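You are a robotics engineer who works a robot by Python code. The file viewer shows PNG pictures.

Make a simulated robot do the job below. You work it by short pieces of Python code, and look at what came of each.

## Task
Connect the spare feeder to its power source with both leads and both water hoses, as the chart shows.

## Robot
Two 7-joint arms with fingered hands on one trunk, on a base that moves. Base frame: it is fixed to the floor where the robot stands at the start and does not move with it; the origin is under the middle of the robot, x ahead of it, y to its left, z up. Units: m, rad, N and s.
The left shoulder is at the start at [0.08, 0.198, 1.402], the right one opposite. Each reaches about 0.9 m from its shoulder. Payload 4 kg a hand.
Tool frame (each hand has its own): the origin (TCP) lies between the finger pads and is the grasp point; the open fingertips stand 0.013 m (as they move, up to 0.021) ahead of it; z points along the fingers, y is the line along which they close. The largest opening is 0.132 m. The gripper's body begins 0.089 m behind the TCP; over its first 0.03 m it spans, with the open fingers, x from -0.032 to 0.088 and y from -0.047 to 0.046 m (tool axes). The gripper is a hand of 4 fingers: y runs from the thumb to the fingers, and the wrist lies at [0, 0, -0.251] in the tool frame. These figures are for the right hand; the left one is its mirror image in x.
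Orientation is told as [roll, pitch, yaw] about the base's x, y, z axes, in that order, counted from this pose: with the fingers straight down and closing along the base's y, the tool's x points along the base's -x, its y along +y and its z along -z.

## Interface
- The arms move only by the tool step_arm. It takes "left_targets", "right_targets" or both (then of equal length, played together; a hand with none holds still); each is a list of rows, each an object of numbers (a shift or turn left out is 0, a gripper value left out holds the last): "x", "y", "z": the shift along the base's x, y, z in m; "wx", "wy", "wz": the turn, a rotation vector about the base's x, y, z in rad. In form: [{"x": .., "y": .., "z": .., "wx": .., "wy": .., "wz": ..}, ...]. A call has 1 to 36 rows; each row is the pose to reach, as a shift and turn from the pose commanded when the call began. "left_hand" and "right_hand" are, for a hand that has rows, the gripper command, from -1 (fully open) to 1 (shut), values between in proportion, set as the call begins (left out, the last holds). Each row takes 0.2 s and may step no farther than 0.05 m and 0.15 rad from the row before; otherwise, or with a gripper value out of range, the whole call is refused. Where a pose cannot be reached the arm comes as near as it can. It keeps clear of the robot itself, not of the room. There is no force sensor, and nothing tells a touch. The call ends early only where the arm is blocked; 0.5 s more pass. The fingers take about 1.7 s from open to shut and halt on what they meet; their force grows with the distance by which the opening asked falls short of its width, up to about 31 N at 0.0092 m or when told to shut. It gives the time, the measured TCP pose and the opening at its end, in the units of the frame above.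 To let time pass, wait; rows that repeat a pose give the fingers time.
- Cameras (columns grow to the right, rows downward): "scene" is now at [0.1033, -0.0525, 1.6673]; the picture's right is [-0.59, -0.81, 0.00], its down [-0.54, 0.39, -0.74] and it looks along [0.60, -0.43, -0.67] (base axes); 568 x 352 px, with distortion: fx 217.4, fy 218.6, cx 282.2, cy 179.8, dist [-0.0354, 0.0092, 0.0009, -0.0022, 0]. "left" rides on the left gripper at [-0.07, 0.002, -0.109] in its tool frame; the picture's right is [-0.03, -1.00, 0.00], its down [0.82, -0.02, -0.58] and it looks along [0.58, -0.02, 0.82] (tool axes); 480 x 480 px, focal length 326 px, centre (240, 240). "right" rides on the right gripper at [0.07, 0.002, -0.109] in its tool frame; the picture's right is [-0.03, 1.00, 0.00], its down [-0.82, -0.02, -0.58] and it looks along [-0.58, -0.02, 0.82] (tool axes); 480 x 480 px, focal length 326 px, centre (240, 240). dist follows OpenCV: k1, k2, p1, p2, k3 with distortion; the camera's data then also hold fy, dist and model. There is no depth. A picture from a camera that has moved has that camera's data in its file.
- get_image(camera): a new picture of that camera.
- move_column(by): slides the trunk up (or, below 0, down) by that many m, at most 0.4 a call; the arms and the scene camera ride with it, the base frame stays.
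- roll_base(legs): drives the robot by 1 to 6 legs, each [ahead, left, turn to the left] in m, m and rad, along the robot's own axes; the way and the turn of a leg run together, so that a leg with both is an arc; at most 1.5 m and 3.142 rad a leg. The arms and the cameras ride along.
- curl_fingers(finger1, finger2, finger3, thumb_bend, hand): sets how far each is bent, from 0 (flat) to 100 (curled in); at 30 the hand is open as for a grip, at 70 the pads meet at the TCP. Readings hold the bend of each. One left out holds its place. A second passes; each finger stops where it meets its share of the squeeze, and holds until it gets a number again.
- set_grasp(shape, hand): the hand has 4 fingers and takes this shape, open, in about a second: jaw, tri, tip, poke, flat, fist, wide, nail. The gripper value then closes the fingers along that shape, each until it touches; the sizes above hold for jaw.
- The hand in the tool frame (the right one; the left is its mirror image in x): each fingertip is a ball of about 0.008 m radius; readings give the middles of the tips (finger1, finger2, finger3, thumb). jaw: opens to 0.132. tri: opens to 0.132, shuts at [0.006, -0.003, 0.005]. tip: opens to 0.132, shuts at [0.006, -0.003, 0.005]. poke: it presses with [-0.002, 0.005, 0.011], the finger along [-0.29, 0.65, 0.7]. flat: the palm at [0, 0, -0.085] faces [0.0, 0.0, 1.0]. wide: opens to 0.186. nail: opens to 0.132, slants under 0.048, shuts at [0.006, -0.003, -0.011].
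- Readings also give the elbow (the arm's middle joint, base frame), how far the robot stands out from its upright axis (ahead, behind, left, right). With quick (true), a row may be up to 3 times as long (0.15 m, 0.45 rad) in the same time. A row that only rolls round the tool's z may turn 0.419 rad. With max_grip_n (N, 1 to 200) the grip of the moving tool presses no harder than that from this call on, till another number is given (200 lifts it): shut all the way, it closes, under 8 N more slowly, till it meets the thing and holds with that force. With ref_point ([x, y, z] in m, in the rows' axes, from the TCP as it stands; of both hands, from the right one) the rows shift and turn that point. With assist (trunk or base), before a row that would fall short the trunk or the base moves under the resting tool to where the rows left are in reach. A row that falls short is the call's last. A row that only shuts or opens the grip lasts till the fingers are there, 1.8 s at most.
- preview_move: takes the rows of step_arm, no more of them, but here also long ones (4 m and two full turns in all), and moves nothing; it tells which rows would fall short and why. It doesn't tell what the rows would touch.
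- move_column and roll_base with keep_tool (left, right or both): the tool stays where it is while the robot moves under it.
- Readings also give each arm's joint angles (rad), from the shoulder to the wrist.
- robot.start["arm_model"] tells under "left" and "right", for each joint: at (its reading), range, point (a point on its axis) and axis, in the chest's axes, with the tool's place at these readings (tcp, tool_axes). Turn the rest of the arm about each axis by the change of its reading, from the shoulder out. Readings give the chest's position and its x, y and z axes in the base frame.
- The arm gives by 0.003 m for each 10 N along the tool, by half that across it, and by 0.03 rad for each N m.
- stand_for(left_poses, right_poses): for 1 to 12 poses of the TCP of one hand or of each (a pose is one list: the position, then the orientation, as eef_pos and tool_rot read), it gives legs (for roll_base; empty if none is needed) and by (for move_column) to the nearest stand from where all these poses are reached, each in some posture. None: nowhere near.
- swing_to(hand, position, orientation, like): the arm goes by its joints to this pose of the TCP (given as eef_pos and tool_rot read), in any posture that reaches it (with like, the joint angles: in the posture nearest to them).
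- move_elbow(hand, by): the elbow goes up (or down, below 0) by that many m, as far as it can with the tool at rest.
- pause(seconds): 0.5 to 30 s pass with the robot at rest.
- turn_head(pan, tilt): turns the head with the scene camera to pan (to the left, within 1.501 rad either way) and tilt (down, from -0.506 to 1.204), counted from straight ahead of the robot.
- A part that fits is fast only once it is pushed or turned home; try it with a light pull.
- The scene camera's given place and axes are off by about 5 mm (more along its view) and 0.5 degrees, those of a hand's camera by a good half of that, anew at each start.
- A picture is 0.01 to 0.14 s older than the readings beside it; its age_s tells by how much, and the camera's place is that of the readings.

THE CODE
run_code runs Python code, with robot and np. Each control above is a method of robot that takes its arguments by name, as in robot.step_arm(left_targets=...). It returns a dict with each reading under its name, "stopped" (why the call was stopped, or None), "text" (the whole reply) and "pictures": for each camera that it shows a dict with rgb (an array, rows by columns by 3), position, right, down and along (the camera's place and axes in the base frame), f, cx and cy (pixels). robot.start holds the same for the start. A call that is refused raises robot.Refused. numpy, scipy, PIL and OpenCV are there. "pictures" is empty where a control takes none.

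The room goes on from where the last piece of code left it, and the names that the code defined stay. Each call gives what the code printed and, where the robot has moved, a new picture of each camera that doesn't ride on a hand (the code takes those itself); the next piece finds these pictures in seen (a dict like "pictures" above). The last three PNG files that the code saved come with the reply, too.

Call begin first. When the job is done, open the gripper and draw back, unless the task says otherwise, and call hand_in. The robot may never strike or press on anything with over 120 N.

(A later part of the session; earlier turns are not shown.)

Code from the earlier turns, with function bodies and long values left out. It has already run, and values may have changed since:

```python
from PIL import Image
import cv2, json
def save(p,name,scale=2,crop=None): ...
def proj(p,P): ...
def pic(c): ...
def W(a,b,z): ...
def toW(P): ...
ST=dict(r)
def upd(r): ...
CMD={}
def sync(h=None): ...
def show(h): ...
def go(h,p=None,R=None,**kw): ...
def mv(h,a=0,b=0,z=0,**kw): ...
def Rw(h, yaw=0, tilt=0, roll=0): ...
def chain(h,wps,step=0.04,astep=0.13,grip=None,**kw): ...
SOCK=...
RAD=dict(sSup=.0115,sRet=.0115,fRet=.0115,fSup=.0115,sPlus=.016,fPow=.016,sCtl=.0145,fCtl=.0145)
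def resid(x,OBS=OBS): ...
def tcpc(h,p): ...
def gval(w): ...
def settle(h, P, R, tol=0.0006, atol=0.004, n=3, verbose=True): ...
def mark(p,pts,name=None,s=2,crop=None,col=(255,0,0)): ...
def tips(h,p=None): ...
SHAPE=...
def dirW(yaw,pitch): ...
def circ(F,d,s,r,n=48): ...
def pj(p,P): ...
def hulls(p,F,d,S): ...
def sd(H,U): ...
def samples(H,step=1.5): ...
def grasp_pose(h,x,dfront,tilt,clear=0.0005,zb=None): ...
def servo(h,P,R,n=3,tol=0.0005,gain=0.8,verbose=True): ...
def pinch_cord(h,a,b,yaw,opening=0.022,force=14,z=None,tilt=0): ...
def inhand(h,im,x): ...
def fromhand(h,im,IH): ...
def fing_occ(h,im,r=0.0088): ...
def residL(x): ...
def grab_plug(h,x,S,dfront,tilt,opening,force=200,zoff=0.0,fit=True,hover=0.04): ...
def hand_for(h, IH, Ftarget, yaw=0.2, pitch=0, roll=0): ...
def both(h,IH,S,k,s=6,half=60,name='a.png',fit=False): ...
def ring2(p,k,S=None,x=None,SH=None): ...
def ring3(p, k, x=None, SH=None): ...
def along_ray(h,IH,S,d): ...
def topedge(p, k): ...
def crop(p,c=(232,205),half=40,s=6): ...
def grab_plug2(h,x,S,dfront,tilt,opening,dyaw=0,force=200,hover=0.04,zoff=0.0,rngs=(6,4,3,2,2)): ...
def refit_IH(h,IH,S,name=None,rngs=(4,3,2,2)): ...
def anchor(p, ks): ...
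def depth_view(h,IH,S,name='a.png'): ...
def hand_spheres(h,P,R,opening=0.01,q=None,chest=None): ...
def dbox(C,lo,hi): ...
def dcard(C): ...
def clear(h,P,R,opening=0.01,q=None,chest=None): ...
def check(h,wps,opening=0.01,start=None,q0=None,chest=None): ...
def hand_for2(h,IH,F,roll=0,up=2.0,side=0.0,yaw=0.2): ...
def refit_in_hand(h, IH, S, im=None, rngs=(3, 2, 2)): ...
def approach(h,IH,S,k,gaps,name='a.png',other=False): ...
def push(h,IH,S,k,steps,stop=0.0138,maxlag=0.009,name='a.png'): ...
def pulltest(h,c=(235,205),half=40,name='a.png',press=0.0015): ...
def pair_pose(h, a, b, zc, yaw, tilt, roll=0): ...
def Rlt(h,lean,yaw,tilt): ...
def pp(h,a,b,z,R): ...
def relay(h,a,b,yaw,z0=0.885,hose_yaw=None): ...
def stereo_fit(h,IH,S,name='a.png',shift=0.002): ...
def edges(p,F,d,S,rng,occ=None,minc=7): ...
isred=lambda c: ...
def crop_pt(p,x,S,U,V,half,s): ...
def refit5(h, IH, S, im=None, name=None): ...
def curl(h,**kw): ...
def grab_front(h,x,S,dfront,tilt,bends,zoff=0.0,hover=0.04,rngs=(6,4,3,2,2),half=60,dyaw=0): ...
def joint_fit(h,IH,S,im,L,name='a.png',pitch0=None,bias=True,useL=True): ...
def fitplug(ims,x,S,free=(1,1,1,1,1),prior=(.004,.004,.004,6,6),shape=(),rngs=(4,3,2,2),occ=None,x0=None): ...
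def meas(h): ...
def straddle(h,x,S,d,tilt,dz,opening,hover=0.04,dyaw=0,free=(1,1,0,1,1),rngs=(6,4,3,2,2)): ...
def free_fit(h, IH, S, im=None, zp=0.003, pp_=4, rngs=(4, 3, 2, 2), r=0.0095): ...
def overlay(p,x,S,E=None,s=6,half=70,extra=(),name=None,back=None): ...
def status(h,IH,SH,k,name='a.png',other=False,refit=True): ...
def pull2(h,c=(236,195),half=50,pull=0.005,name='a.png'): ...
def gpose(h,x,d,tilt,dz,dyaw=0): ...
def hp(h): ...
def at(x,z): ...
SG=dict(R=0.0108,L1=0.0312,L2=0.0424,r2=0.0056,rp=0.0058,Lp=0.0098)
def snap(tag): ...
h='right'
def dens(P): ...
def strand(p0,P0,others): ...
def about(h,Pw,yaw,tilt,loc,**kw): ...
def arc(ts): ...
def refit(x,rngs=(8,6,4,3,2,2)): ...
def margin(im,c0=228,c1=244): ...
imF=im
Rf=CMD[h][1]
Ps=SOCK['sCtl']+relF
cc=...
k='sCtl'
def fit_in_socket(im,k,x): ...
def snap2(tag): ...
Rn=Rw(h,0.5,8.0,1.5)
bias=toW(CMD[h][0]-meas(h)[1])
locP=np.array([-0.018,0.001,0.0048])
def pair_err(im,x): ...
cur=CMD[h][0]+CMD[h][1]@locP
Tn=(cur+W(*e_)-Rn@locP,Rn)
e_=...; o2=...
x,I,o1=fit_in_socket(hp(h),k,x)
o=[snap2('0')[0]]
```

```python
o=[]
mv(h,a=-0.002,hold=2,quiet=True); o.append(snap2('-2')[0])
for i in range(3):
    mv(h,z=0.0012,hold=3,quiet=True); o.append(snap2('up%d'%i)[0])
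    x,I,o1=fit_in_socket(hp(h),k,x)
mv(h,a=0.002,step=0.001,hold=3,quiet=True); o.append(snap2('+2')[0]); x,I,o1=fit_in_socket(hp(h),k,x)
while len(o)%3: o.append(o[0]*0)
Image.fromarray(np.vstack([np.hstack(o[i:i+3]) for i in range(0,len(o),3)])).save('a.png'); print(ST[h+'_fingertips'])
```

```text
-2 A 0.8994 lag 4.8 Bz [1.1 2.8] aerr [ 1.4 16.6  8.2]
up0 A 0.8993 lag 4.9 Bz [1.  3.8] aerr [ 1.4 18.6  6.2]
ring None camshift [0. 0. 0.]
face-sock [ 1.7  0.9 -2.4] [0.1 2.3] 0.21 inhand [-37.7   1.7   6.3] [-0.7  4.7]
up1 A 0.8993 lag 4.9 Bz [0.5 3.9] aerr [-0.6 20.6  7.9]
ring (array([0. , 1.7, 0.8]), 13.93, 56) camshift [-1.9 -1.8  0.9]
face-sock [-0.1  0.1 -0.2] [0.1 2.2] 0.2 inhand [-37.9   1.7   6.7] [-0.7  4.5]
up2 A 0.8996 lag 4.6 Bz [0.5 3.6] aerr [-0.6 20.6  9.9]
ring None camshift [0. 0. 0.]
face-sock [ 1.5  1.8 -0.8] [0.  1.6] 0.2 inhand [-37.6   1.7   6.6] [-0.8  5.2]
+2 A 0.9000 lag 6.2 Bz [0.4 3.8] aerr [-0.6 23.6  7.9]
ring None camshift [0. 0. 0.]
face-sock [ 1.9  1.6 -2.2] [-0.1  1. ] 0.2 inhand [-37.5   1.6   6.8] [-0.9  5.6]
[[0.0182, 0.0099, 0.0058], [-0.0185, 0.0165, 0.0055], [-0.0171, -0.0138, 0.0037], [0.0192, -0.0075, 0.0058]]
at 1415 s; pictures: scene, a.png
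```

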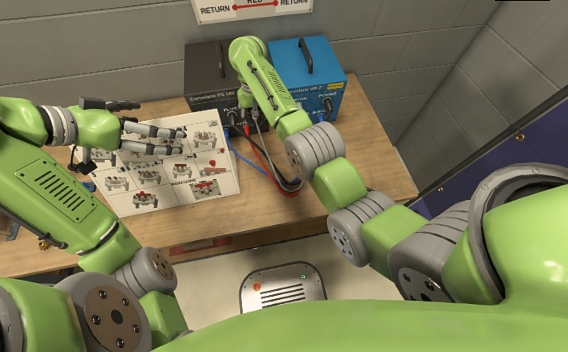

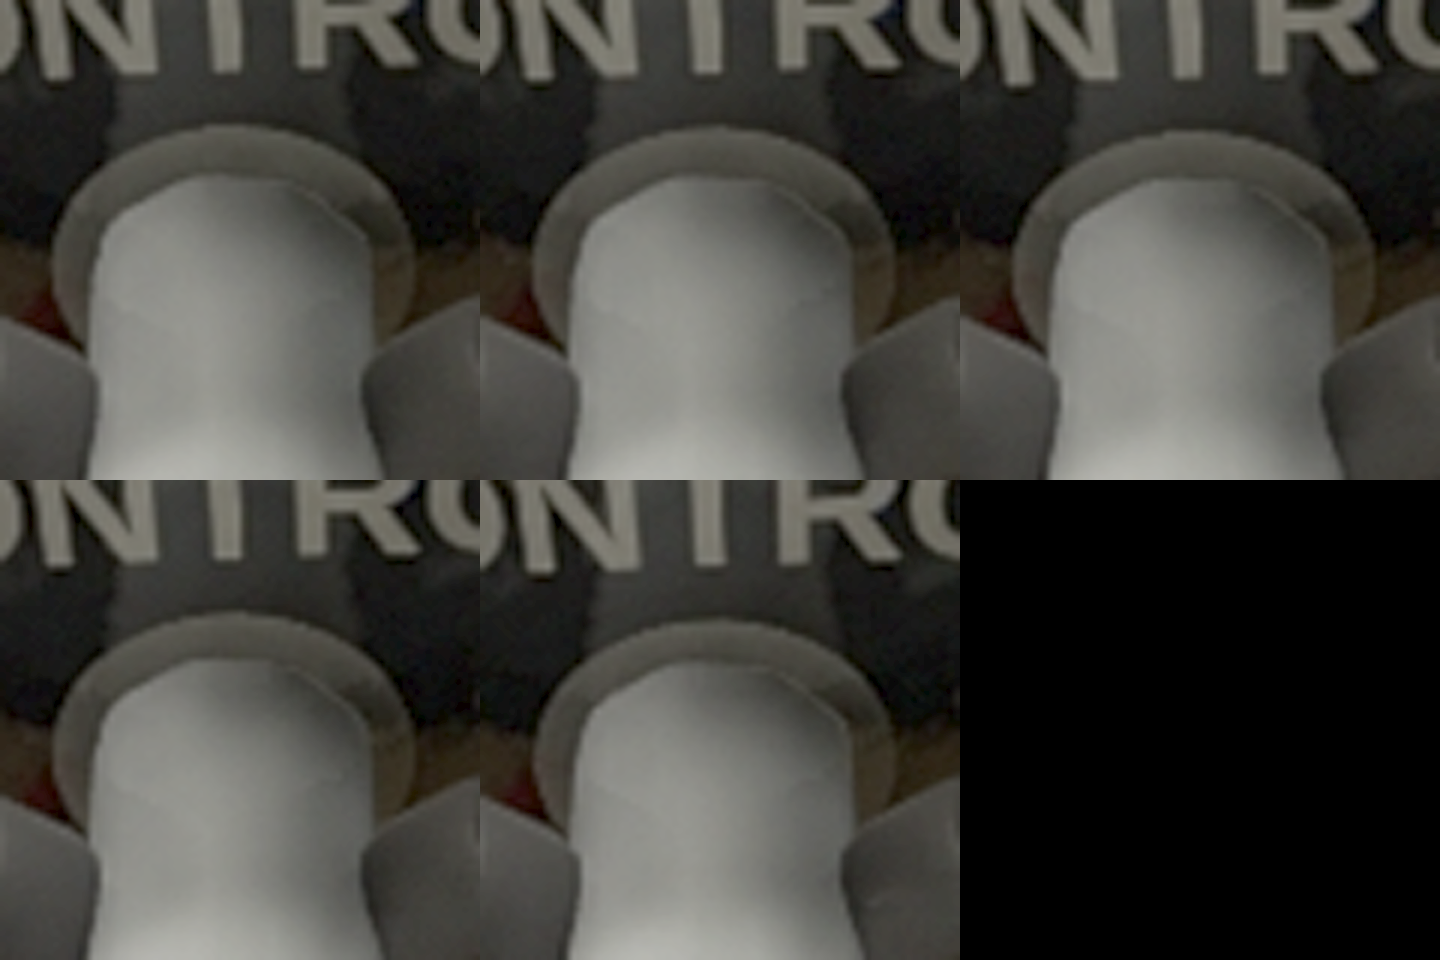

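```python
def marg(im):
    c=proj(im,W(*SOCK[k])); c0=int(round(c[0]))
    g=im['rgb'][160:200,228:240].astype(float); y=g.mean((1,2)); d=np.diff(y)
    def edge(lo,hi):
        i=lo+d[lo:hi].argmax(); w=np.clip(d[i-1:i+2],0,None); return (np.arange(i-1,i+2)@w)/w.sum()
    e1=edge(3,16); e2=edge(int(e1)+4,int(e1)+14); return round(float(e1),2),round(float(e2),2),round(float(e2-e1),2)
o=[]
print(marg(hp(h)))
mv(h,a=0.002,z=0.001,step=0.001,hold=3,quiet=True); o.append(snap2('press')[0]); print(marg(hp(h)))
mv(h,a=-0.005,z=-0.001,step=0.001,hold=2,quiet=True); o.append(snap2('less')[0]); print(marg(hp(h)))
mv(h,a=-0.004,z=-0.0005,step=0.001,hold=2,quiet=True); o.append(snap2('eased')[0]); print(marg(hp(h)))
mv(h,a=-0.004,step=0.001,hold=3,quiet=True); o.append(snap2('pull')[0]); print(marg(hp(h)))
mv(h,a=0.011,z=0.0008,step=0.001,hold=3,quiet=True); o.append(snap2('repress')[0]); print(marg(hp(h)))
while len(o)%3: o.append(o[0]*0)
Image.fromarray(np.vstack([np.hstack(o[i:i+3]) for i in range(0,len(o),3)])).save('a.png'); print(ST[h+'_fingertips'])
```

```text
(12.63, 19.69, 7.06)
press A 0.9001 lag 8.1 Bz [0.3 4.7] aerr [ 1.3 28.6 10.1]
(13.82, 20.21, 6.39)
less A 0.9004 lag 2.8 Bz [-0.2  3.5] aerr [-2.6 24.6  7.6]
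(13.31, 19.88, 6.58)
eased A 0.8997 lag -0.5 Bz [0.6 3.2] aerr [ 1.4 19.6  7.2]
(12.48, 19.21, 6.73)
pull A 0.8994 lag -4.2 Bz [0.1 2.6] aerr [ 1.4 16.6  5.2]
(11.85, 18.99, 7.14)
repress A 0.9002 lag 6.0 Bz [1.2 3.6] aerr [-1.7 22.6 10.8]
(13.83, 20.06, 6.23)
[[0.0182, 0.0099, 0.0058], [-0.0185, 0.0165, 0.0055], [-0.0171, -0.0138, 0.0037], [0.0192, -0.0077, 0.0053]]
at 1424 s; pictures: scene, a.png
```

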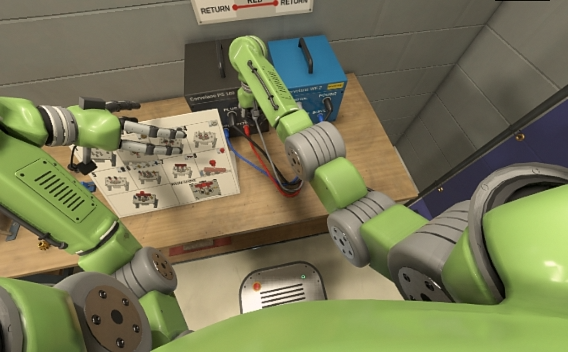

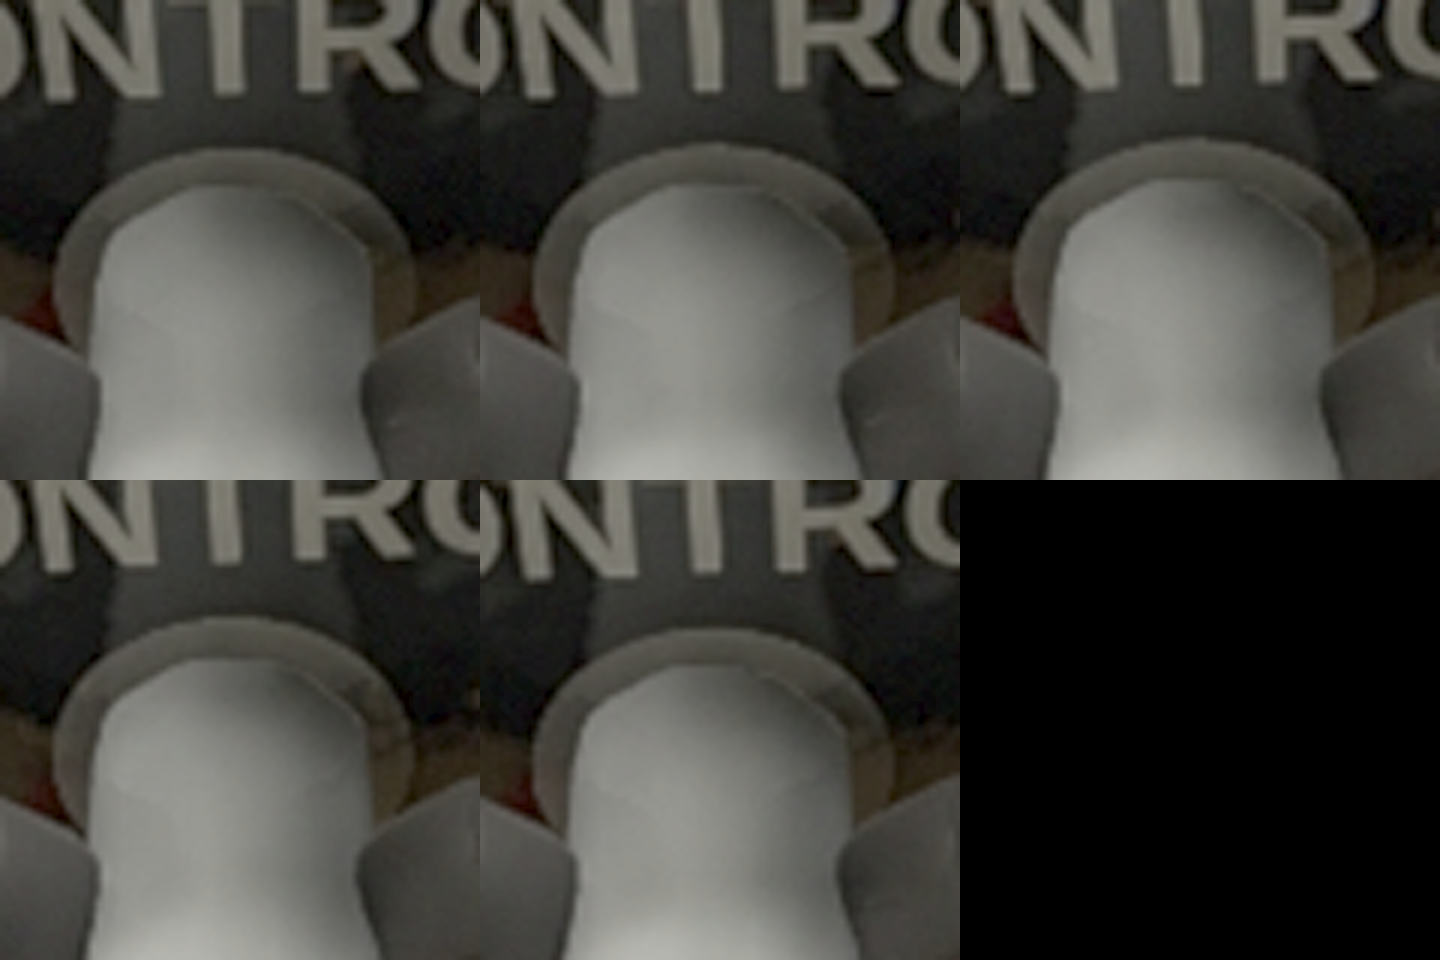

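```python
mv(h,a=-0.006,z=-0.001,step=0.001,hold=2,quiet=True); o=[snap2('eased')[0]]; print(marg(hp(h)))
go(h,grip=gval(0.036),hold=8,quiet=True); o.append(snap2('open')[0]); print(ST[h+'_gripper_width'],ST[h+'_fingertips'])
if ST[h+'_gripper_width']>0.03:
    R=CMD[h][1]; P=CMD[h][0]
    chain(h,[(P-R[:,2]*0.015+W(-0.004,0,0),R),(W(*Ps),Rf)],step=0.006,hold=4)
    imS=hp(h); save(imS,'b.png',2)
    Image.fromarray(np.hstack([cc(imF,'fCtl'),cc(imS,'sCtl')])).save('a.png')
```

```text
eased A 0.9006 lag -0.4 Bz [0.8 2.4] aerr [ 0.4 19.6 10. ]
(13.4, 19.9, 6.5)
open A 0.9040 lag -3.8 Bz [1.7 1.3] aerr [ 2.5 10.6  4.3]
0.0377 [[0.0186, 0.0281, 0.0058], [-0.0183, 0.0258, 0.0055], [-0.0184, -0.0255, 0.0048], [0.0181, -0.0258, 0.0048]]
right W [ 0.8924 -0.3854  0.9937] err [ 0.0031 -0.0012 -0.0019] aerr [-0.0048  0.0058  0.0063] w 0.0376 q [-0.302, 0.667, 0.927, 0.215, 0.791, -2.204, -0.506] t 1431.4
at 1431 s; pictures: scene, b.png, a.png
```

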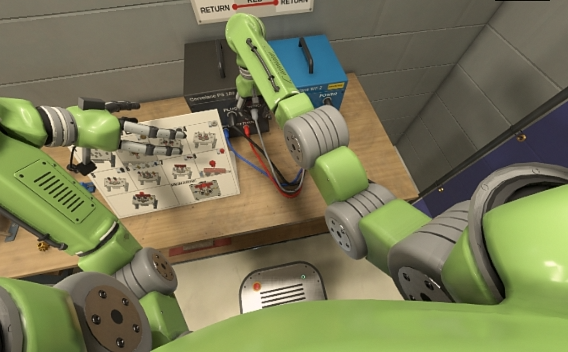

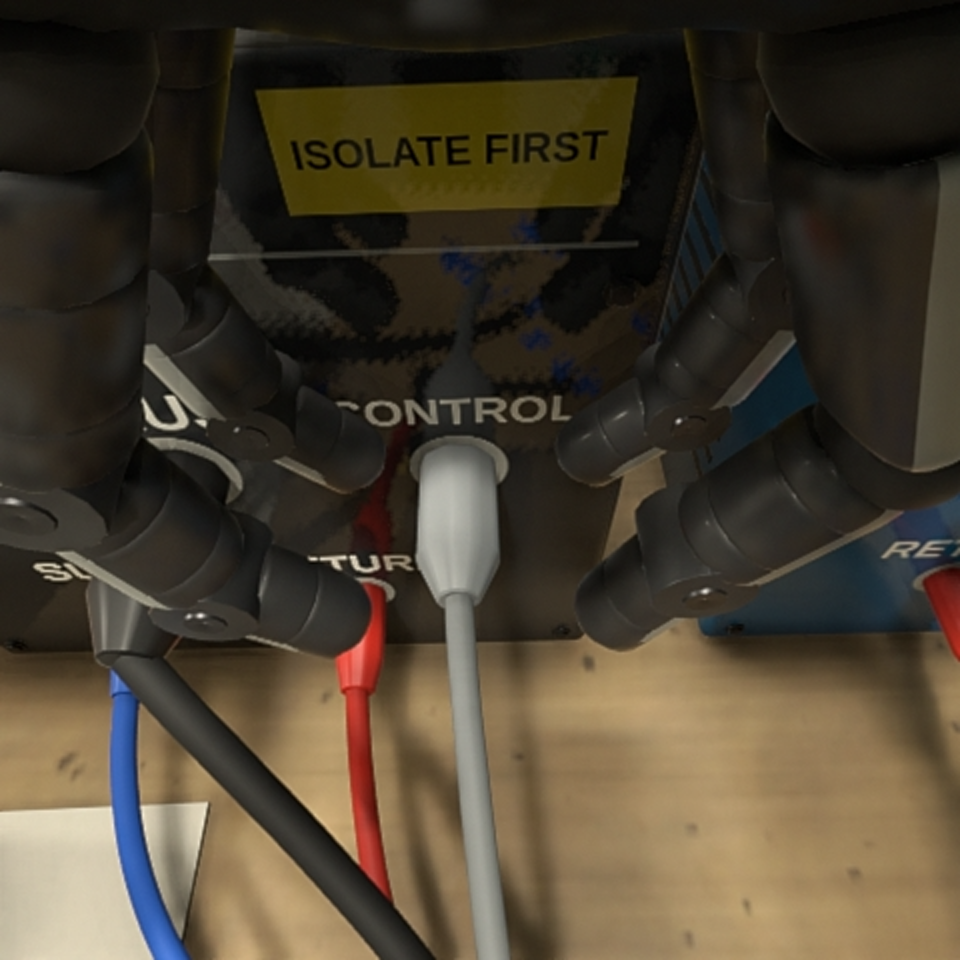

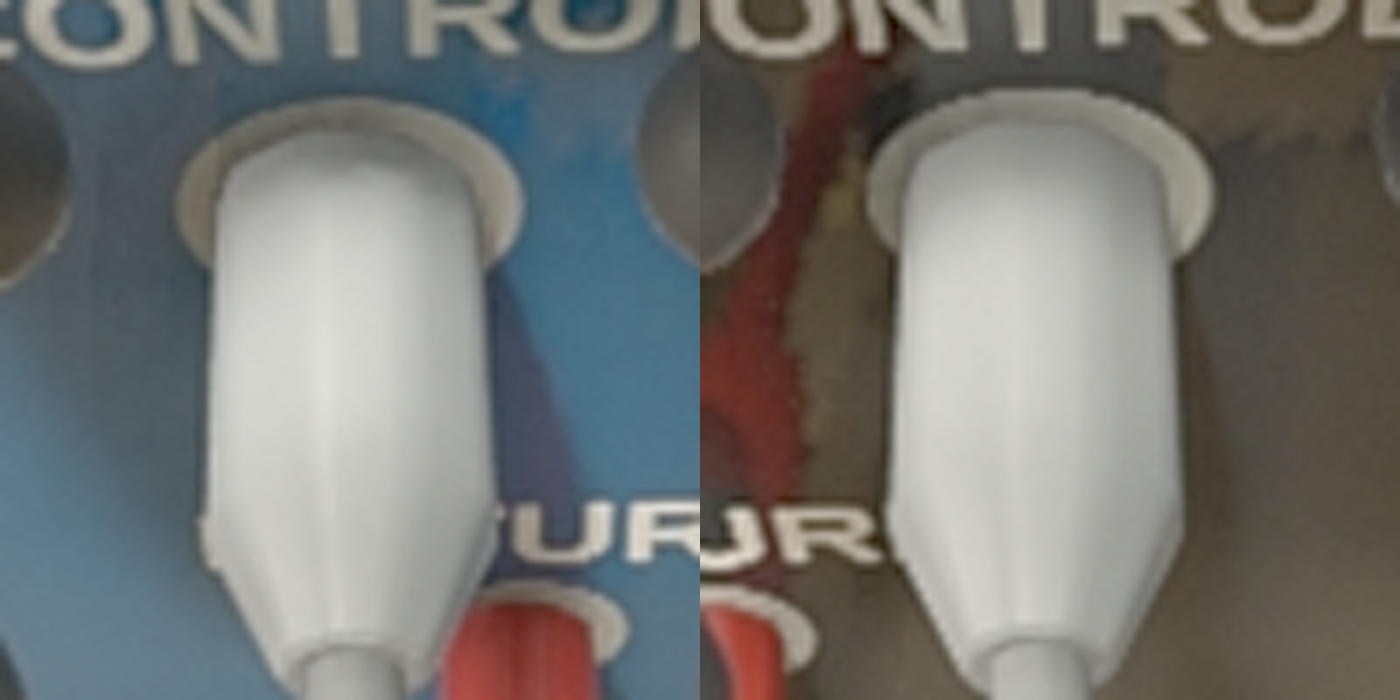

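```python
wps=[(W(0.86,-0.41,1.01),Rw(h,10,5)),(W(0.845,-0.485,0.995),Rw(h,45,12))]
ok=check(h,wps,0.07); print(ok)
def cck(im,k,half=36,s=6):
    c=np.round(proj(im,W(*(SOCK[k]+[-0.012,0,0])))).astype(int); c=np.clip(c,half,480-half); o=crop(im,(c[0],c[1]),half,s).copy(); cv2.putText(o,k,(4,18),0,0.6,(255,255,0),1); return o
if ok:
    chain(h,wps[:1],step=0.02,quiet=True)
    chain(h,wps[1:],step=0.02,hold=4,grip=gval(0.07))
    V1=hp(h); save(V1,'a.png',2)
    Image.fromarray(np.hstack([cck(V1,k_) for k_ in('sCtl','sPlus','sRet','sSup')])).save('b.png')
```

```text
0 [-0.28  0.39  1.21  0.33  0.85 -2.33 -0.61] ik 0.0000 {'card': (0.052, 'finger'), 'src': (0.031, 'finger'), 'fdr': (0.035, 'finger')}
1 [-0.08  0.1   1.28  0.64  1.03 -2.37 -1.34] ik 0.0000 {'src': (0.048, 'finger'), 'fdr': (0.03, 'finger')}
True
right W [ 0.8464 -0.4854  0.9954] err [ 0.0014 -0.0004  0.0004] aerr [-0.0067  0.0066  0.0076] w 0.0689 q [-0.086, 0.101, 1.309, 0.602, 1.016, -2.356, -1.351] t 1434.3
at 1434 s; pictures: scene, a.png, b.png
```

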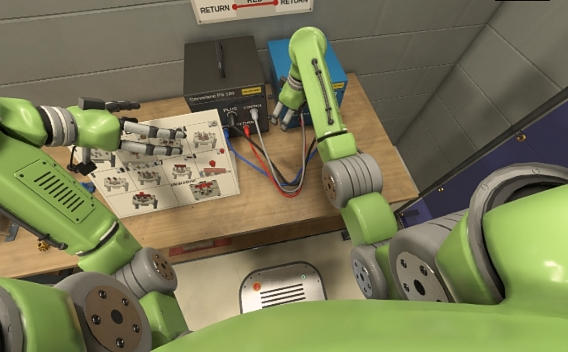

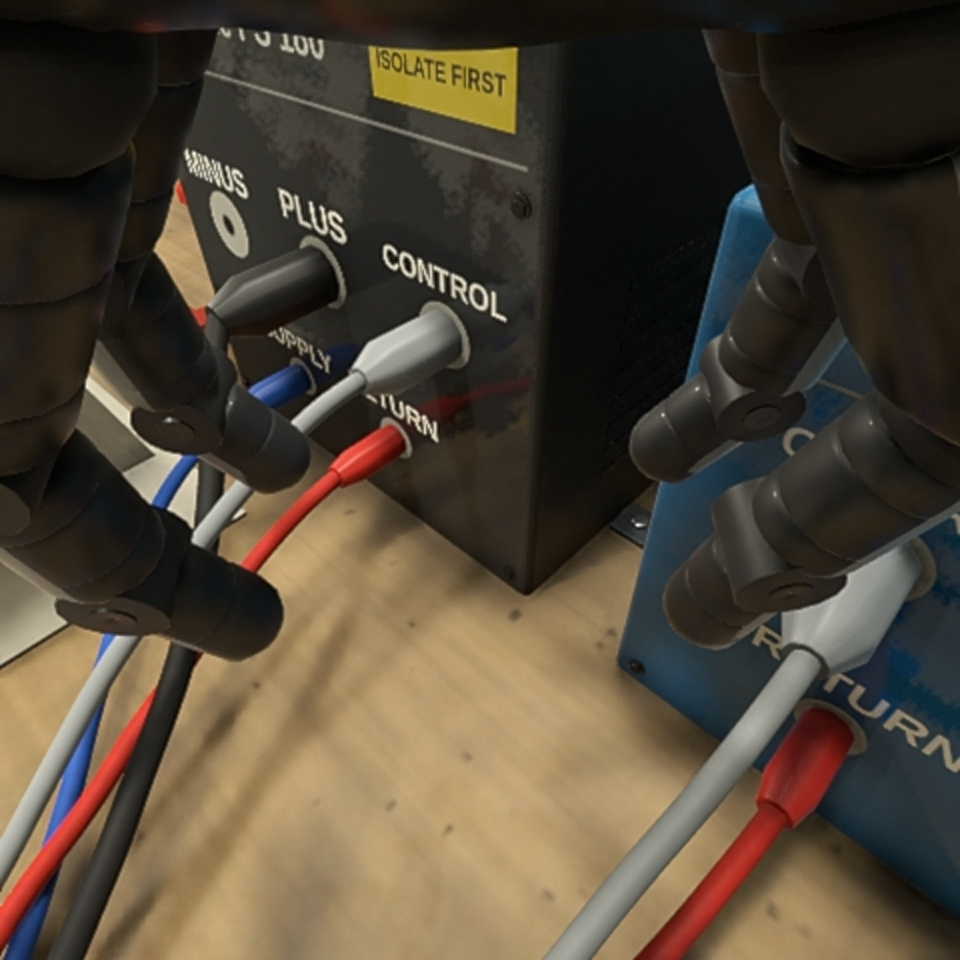

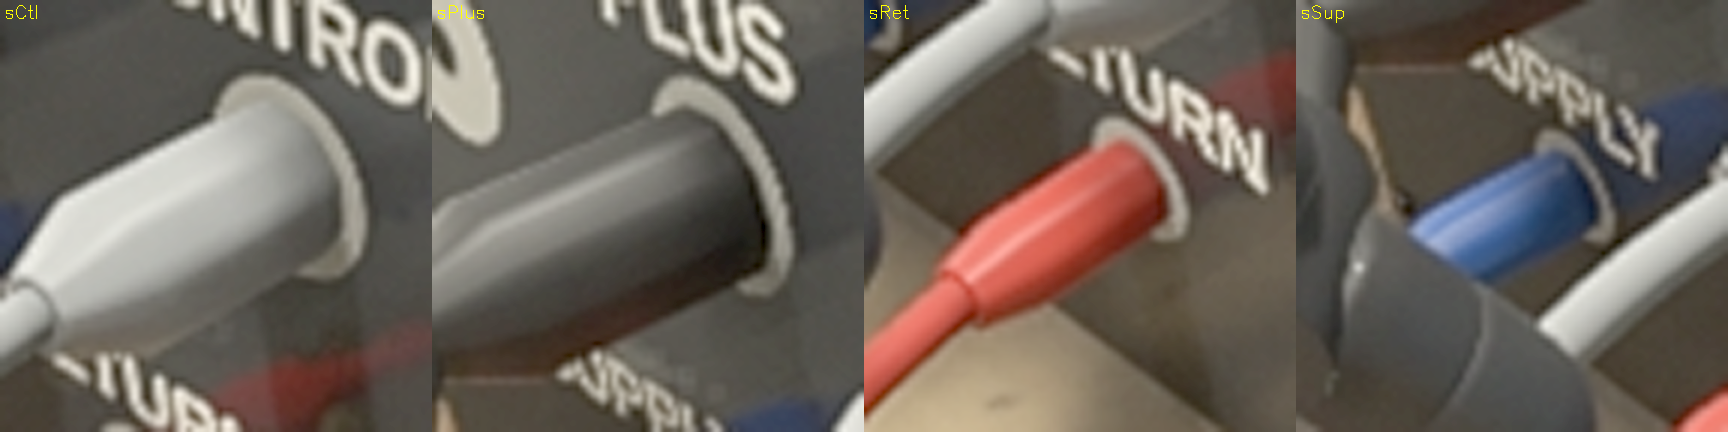

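```python
wps=[(W(0.84,-0.52,1.015),Rw(h,45,12)),(W(0.84,-0.64,1.015),Rw(h,45,12))]
wps2=[(W(0.84,-0.75,1.015),Rw(h,45,12)),(W(0.845,-0.765,0.99),Rw(h,45,12))]
ok=check(h,wps+wps2,0.07); print(ok)
if ok:
    chain(h,wps,step=0.025,hold=3)
    V2=hp(h); save(V2,'a.png',2)
    chain(h,wps2,step=0.025,hold=3)
    V3=hp(h); save(V3,'c.png',2)
    Image.fromarray(np.hstack([cck(V2,k_) for k_ in('fCtl','fRet')]+[cck(V3,k_) for k_ in('fPow','fSup')])).save('b.png')
```

```text
0 [-0.01  0.09  1.38  0.58  1.09 -2.43 -1.36] ik 0.0000 {'fdr': (0.032, 'finger')}
1 [ 0.24  0.17  1.31  0.55  1.16 -2.48 -1.55] ik 0.0000 {'fdr': (0.035, 'finger')}
2 [ 0.44  0.38  1.12  0.5   1.17 -2.47 -1.76] ik 0.0000 {'fdr': (0.035, 'finger')}
3 [ 0.47  0.41  1.    0.53  1.11 -2.39 -1.85] ik 0.0000 {}
True
right W [ 0.8414 -0.6399  1.0149] err [ 0.0014  0.0001 -0.0001] aerr [-0.0053  0.0052  0.0066] w 0.0693 q [0.234, 0.161, 1.332, 0.538, 1.148, -2.475, -1.562] t 1437.0
right W [ 0.8461 -0.7664  0.9892] err [ 0.0011 -0.0014 -0.0008] aerr [-0.0046  0.0045  0.0066] w 0.0693 q [0.463, 0.401, 1.03, 0.508, 1.1, -2.384, -1.862] t 1439.1
at 1439 s; pictures: scene, a.png, c.png, b.png
```

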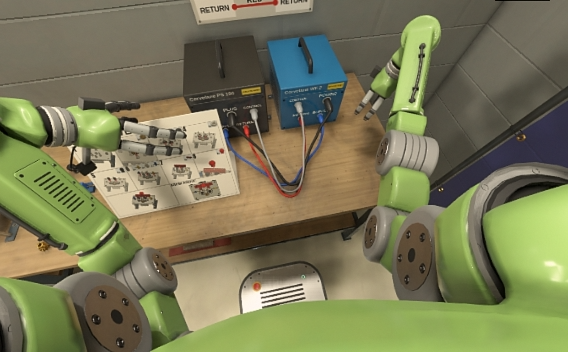

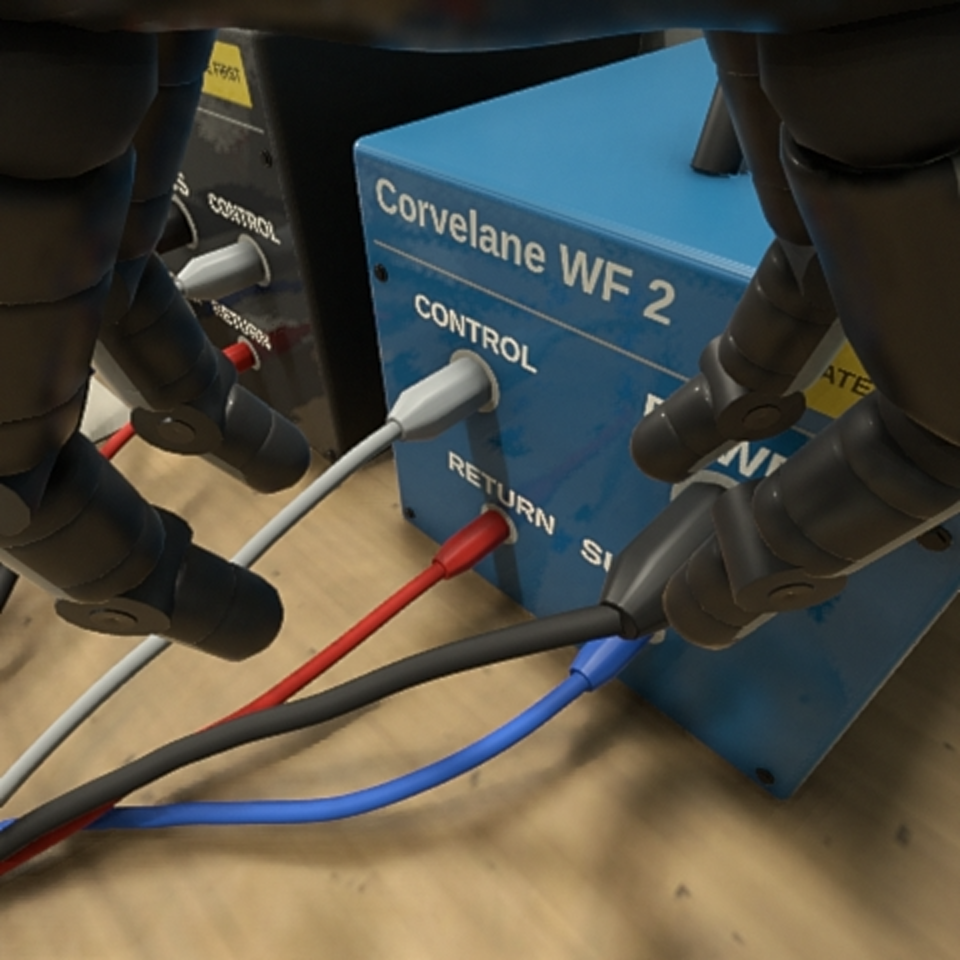

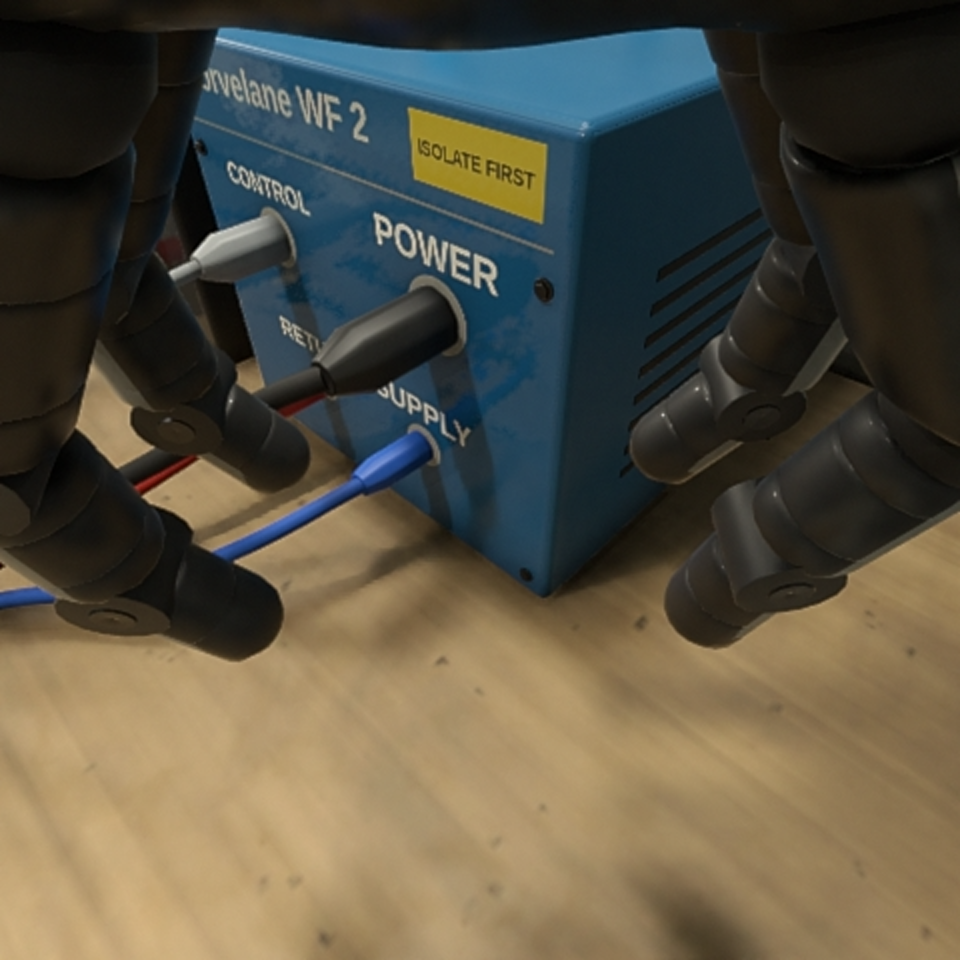

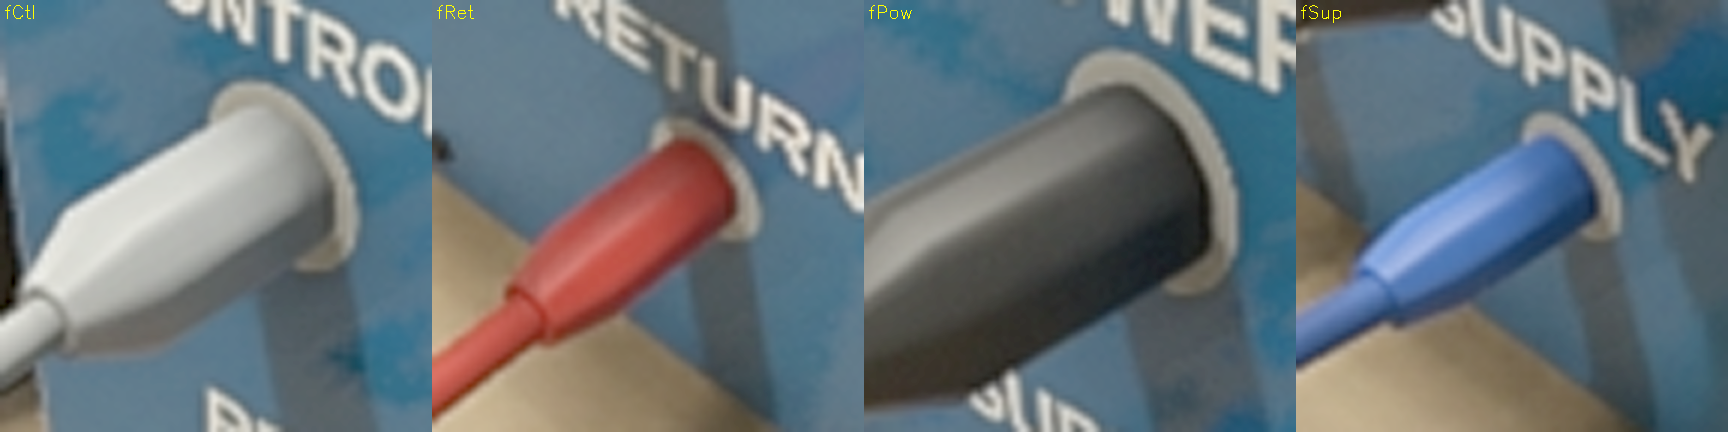

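```python
print(SHAPE.keys())
col={'sCtl':'grey','fCtl':'grey','sPlus':'black','fPow':'black','sRet':'red','fRet':'red','sSup':'blue','fSup':'blue'}
os_=[]
for k_,V in [('sCtl',V1),('sPlus',V1),('sRet',V1),('sSup',V1),('fCtl',V2),('fPow',V3),('fRet',V2),('fSup',V3)]:
    S=SHAPE.get(col[k_]) or SHAPE.get('hose')
    x0=np.r_[SOCK[k_],0.2,0.5]
    q=dict(V); q.pop('lin',None)
    try:
        q2,info=ring3(q,k_,lambda q_:x0,S)
    except Exception as e:
        q2,info=q,str(e)
    q2=dict(q2); q2['pin']=False
    if col[k_]=='grey' and 'lin' in V: q2['lin']=V['lin']
    try:
        x,_,e,E=fitplug([q2],x0,S,free=(1,0,0,1,1),prior=(.004,.001,.001,3,3),rngs=(4,3,2,2),occ=[fing_occ(h,q2,0.011)])
        print(k_,'ring',None if info is None else info[1:],'face-home mm %.1f'%((x[0]-x0[0])*1000),np.round(x[3:],1),round(e,2))
    except Exception as e:
        print(k_,'fail',e)
    o=overlay(q2,x0,S,None,half=40,s=6,extra=[W(*SOCK[k_])],back=0.45); cv2.putText(o,k_,(4,18),0,0.6,(255,255,0),1); os_.append(o)
Image.fromarray(np.vstack([np.hstack(os_[:4]),np.hstack(os_[4:])])).save('a.png')
```

```text
dict_keys(['water', 'black', 'grey'])
sCtl ring None face-home mm 0.0 [ 1.2 -1.9] 0.3
sPlus ring None face-home mm -1.2 [ 7.3 -2.8] 0.18
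sRet fail 'NoneType' object is not iterable
Traceback (most recent call last):
  File "code276", line 19, in <module>
    o=overlay(q2,x0,S,None,half=40,s=6,extra=[W(*SOCK[k_])],back=0.45); cv2.putText(o,k_,(4,18),0,0.6,(255,255,0),1); os_.append(o)
  File "code143", line 2, in overlay
    F,d=W(*x[:3]),dirW(*x[3:]); back=OVB if back is None else back; c=pj(p,np.array([F-d*S['L1']*back]))[0]; o=np.clip(np.round(c-half).astype(int),0,480-2*half)
                                                                                         ~^^^^^^
TypeError: 'NoneType' object is not subscriptable
at 1439 s; pictures: none, as the robot has not moved
```

```python
os_=[]
for k_,V in [('sCtl',V1),('sPlus',V1),('sRet',V1),('sSup',V1),('fCtl',V2),('fPow',V3),('fRet',V2),('fSup',V3)]:
    S=SHAPE.get(col[k_]) or SHAPE['water']
    x0=np.r_[SOCK[k_],0.2,0.5]
    q2=dict(V); q2['pin']=False
    o=overlay(q2,x0,S,None,half=40,s=6,back=0.45)
    # ring outline at its place
    F,d=W(*x0[:3]),dirW(*x0[3:]); c=pj(q2,np.array([F-d*S['L1']*0.45]))[0]; oo=np.clip(np.round(c-40).astype(int),0,400)
    th=np.linspace(0,2*np.pi,60); U=pj(q2,np.array([W(*(SOCK[k_]+RAD[k_]*np.array([0,np.cos(t),np.sin(t)]))) for t in th]))
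    for u in np.round((U-oo+.5)*6-.5).astype(int): cv2.circle(o,(int(u[0]),int(u[1])),1,(0,255,0),-1)
    cv2.putText(o,k_,(4,18),0,0.6,(255,255,0),1); os_.append(o)
Image.fromarray(np.vstack([np.hstack(os_[:4]),np.hstack(os_[4:])])).save('a.png')
```

```text
at 1439 s; pictures: a.png
```

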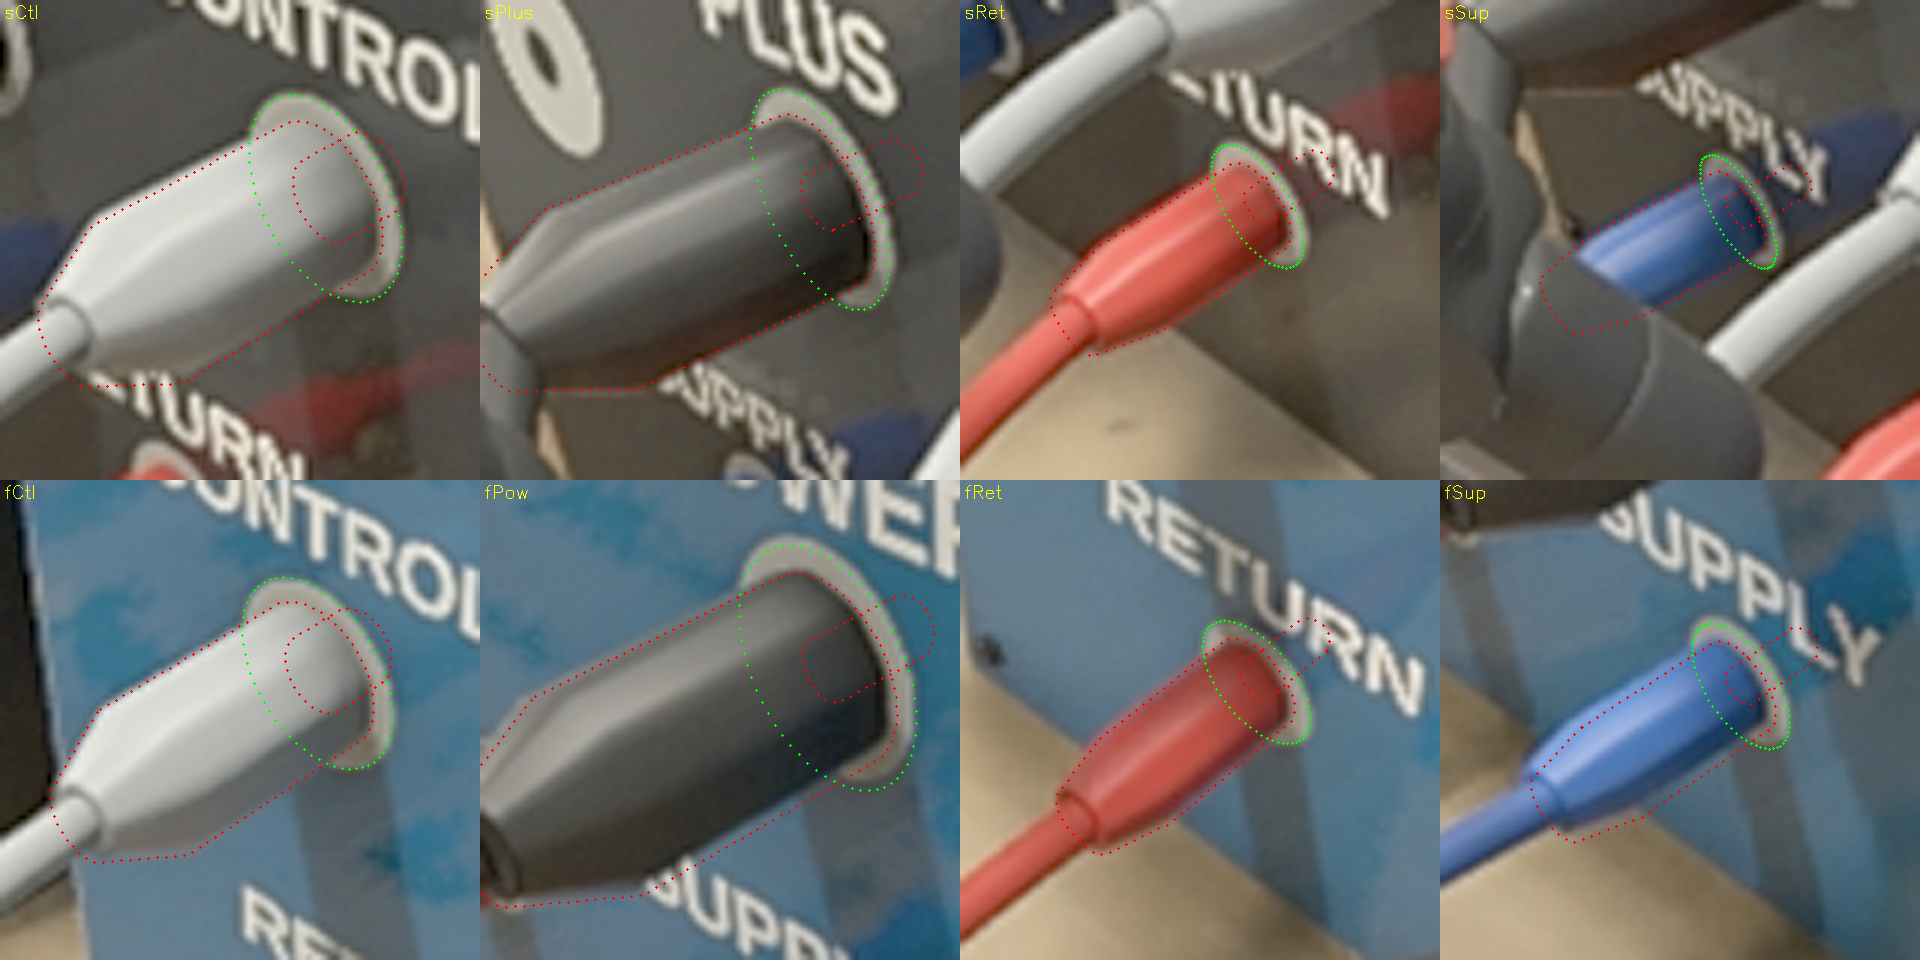

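```python
wps=[(W(0.81,-0.78,1.03),Rw(h,35,22)),(W(0.76,-0.78,1.12),Rw(h,25,42))]
ok=check(h,wps,0.13); print(ok)
if ok:
    chain(h,wps[:1],step=0.025,quiet=True)
    chain(h,wps[1:],step=0.025,hold=4,grip=-1)
show('left'); print(ST['left_gripper_width'])
print(check('left',[(W(0.70,-0.13,1.22),Rw('left',-45,50))],0.13))
```

```text
0 [ 0.59  0.17  1.3   0.57  1.29 -2.4  -1.72] ik 0.0000 {}
1 [ 0.81 -0.2   1.63  0.79  1.6  -2.36 -1.59] ik 0.0000 {}
True
right W [ 0.762  -0.7808  1.1181] err [ 0.002  -0.0008 -0.0019] aerr [-0.0074  0.0087  0.001 ] w 0.1316 q [0.798, -0.216, 1.663, 0.764, 1.576, -2.342, -1.611] t 1442.1
left W [ 0.7137 -0.1604  1.1719] err [-0.0001 -0.004   0.0023] aerr [0.0024 0.0004 0.0004] w 0.1307 q [0.485, -0.503, 1.649, 1.388, 2.136, -2.829, -0.969] t 1442.1
0.1307
0 [ 0.65 -0.41  1.63  1.41  2.35 -2.83 -0.91] ik 0.0094 {}
False
at 1442 s; pictures: scene
```

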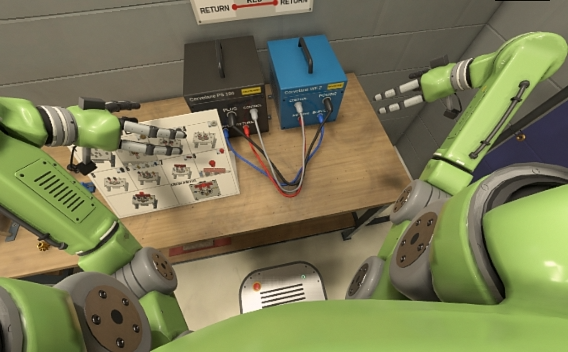

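```python
upd(robot.move_column(by=0.08)); sync()
upd(robot.turn_head(pan=0.0,tilt=0.85)); upd(robot.pause(seconds=8))
sc=pic('scene'); save(sc,'a.png',2)
save(sc,'b.png',6,crop=(220,10,390,300)) if False else None
Vr=hp('right'); save(Vr,'b.png',2)
Image.fromarray(np.hstack([cck(Vr,k_,24,8) for k_ in('sPlus','sCtl','fCtl','fPow')])).save('c.png')
show('left'); show('right')
```

```text
left W [ 0.7149 -0.1596  1.2511] err [ 0.0019  0.0019 -0.0002] aerr [0. 0. 0.] w 0.1307 q [0.487, -0.51, 1.672, 1.368, 2.129, -2.822, -0.977] t 1452.8
right W [ 0.7629 -0.7804  1.1974] err [0.0002 0.0001 0.0004] aerr [0. 0. 0.] w 0.1316 q [0.796, -0.216, 1.681, 0.742, 1.571, -2.335, -1.618] t 1452.8
at 1453 s; pictures: scene, a.png, b.png, c.png
```

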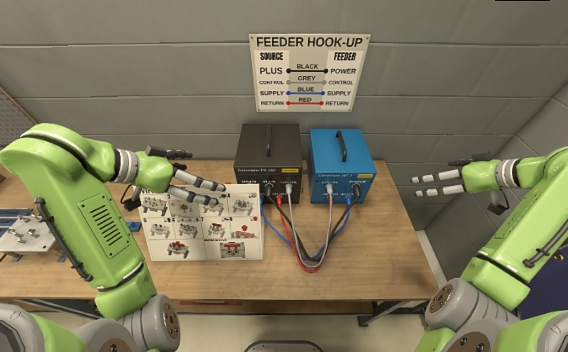

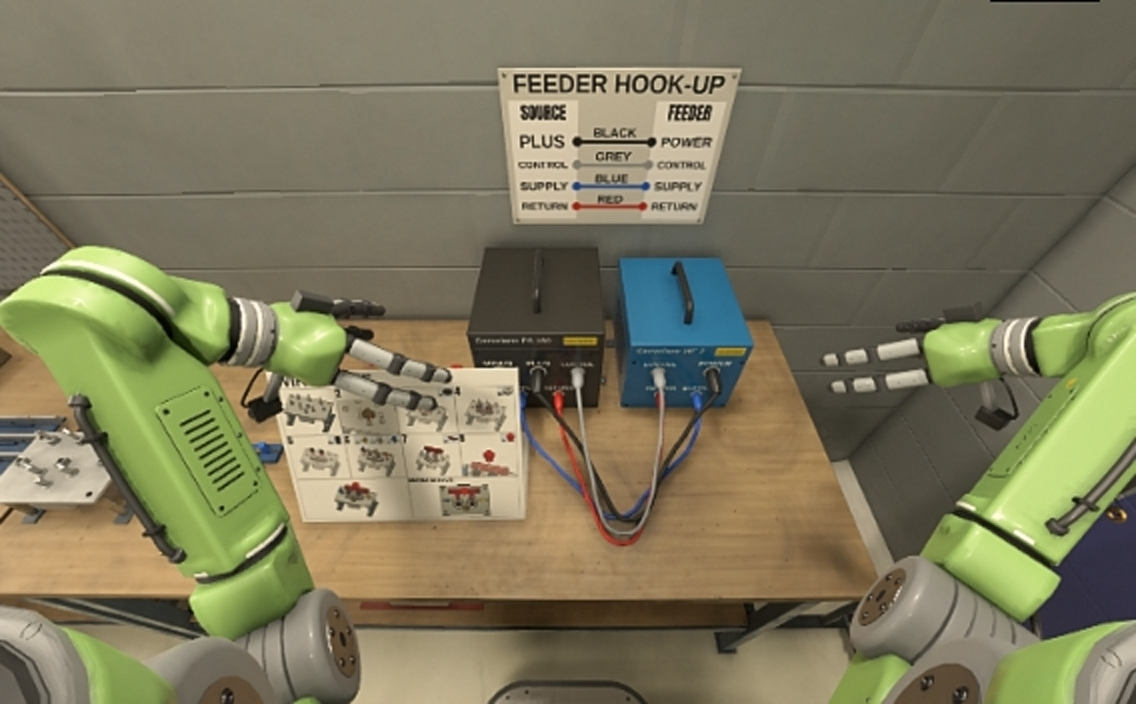

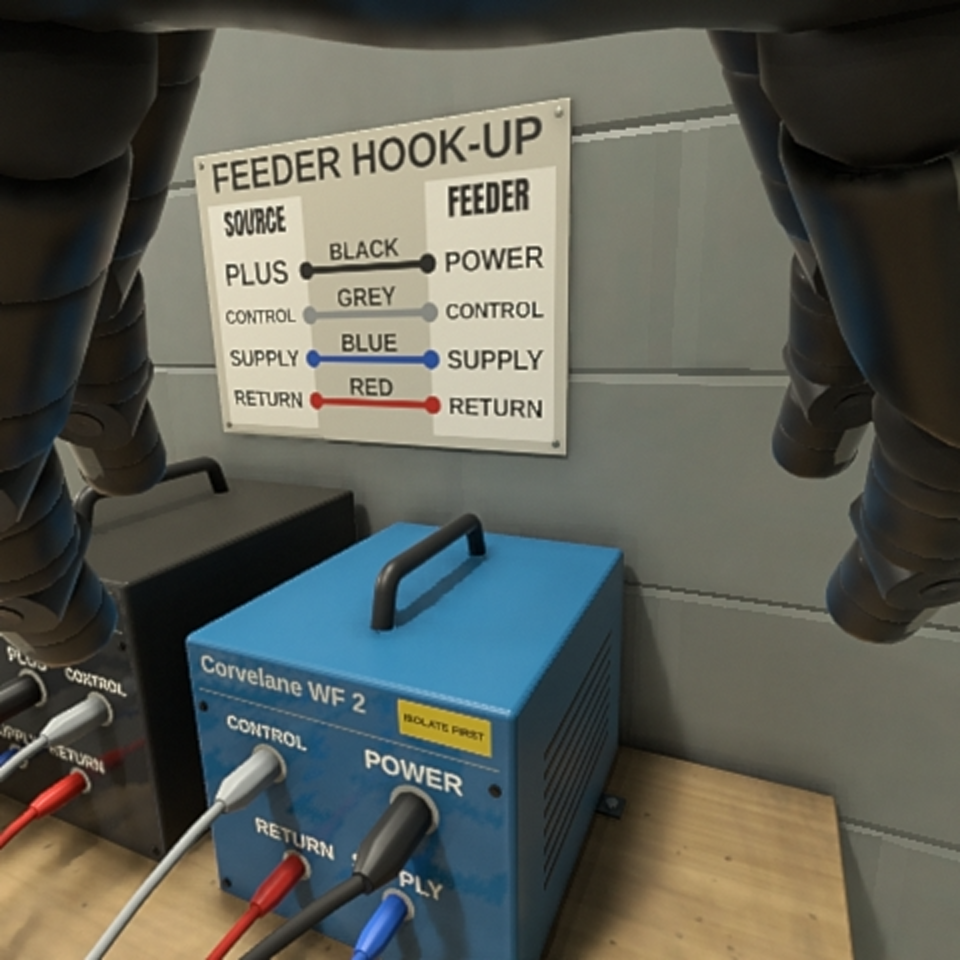

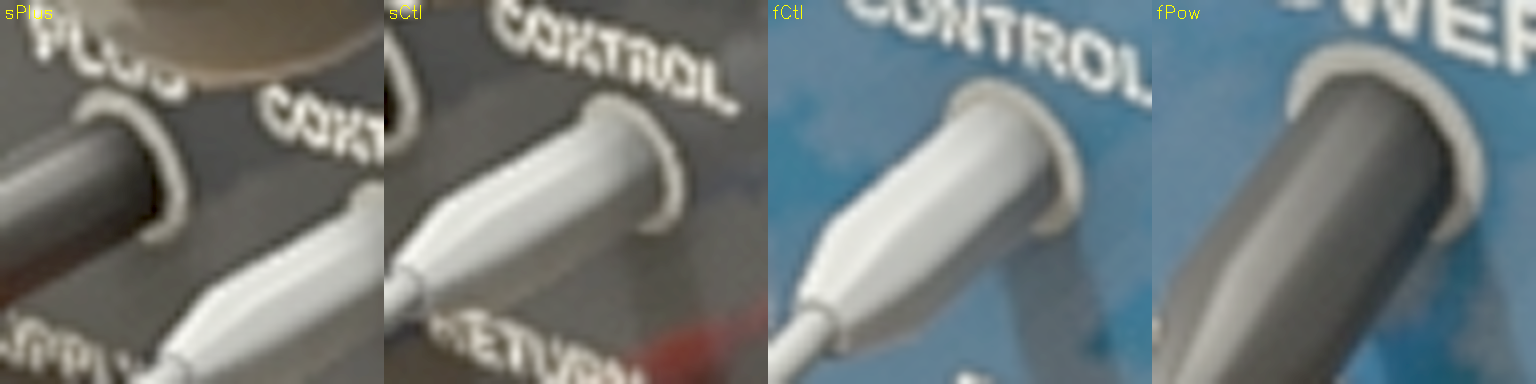

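Request:
hand_in()

```text
Handed in.
```

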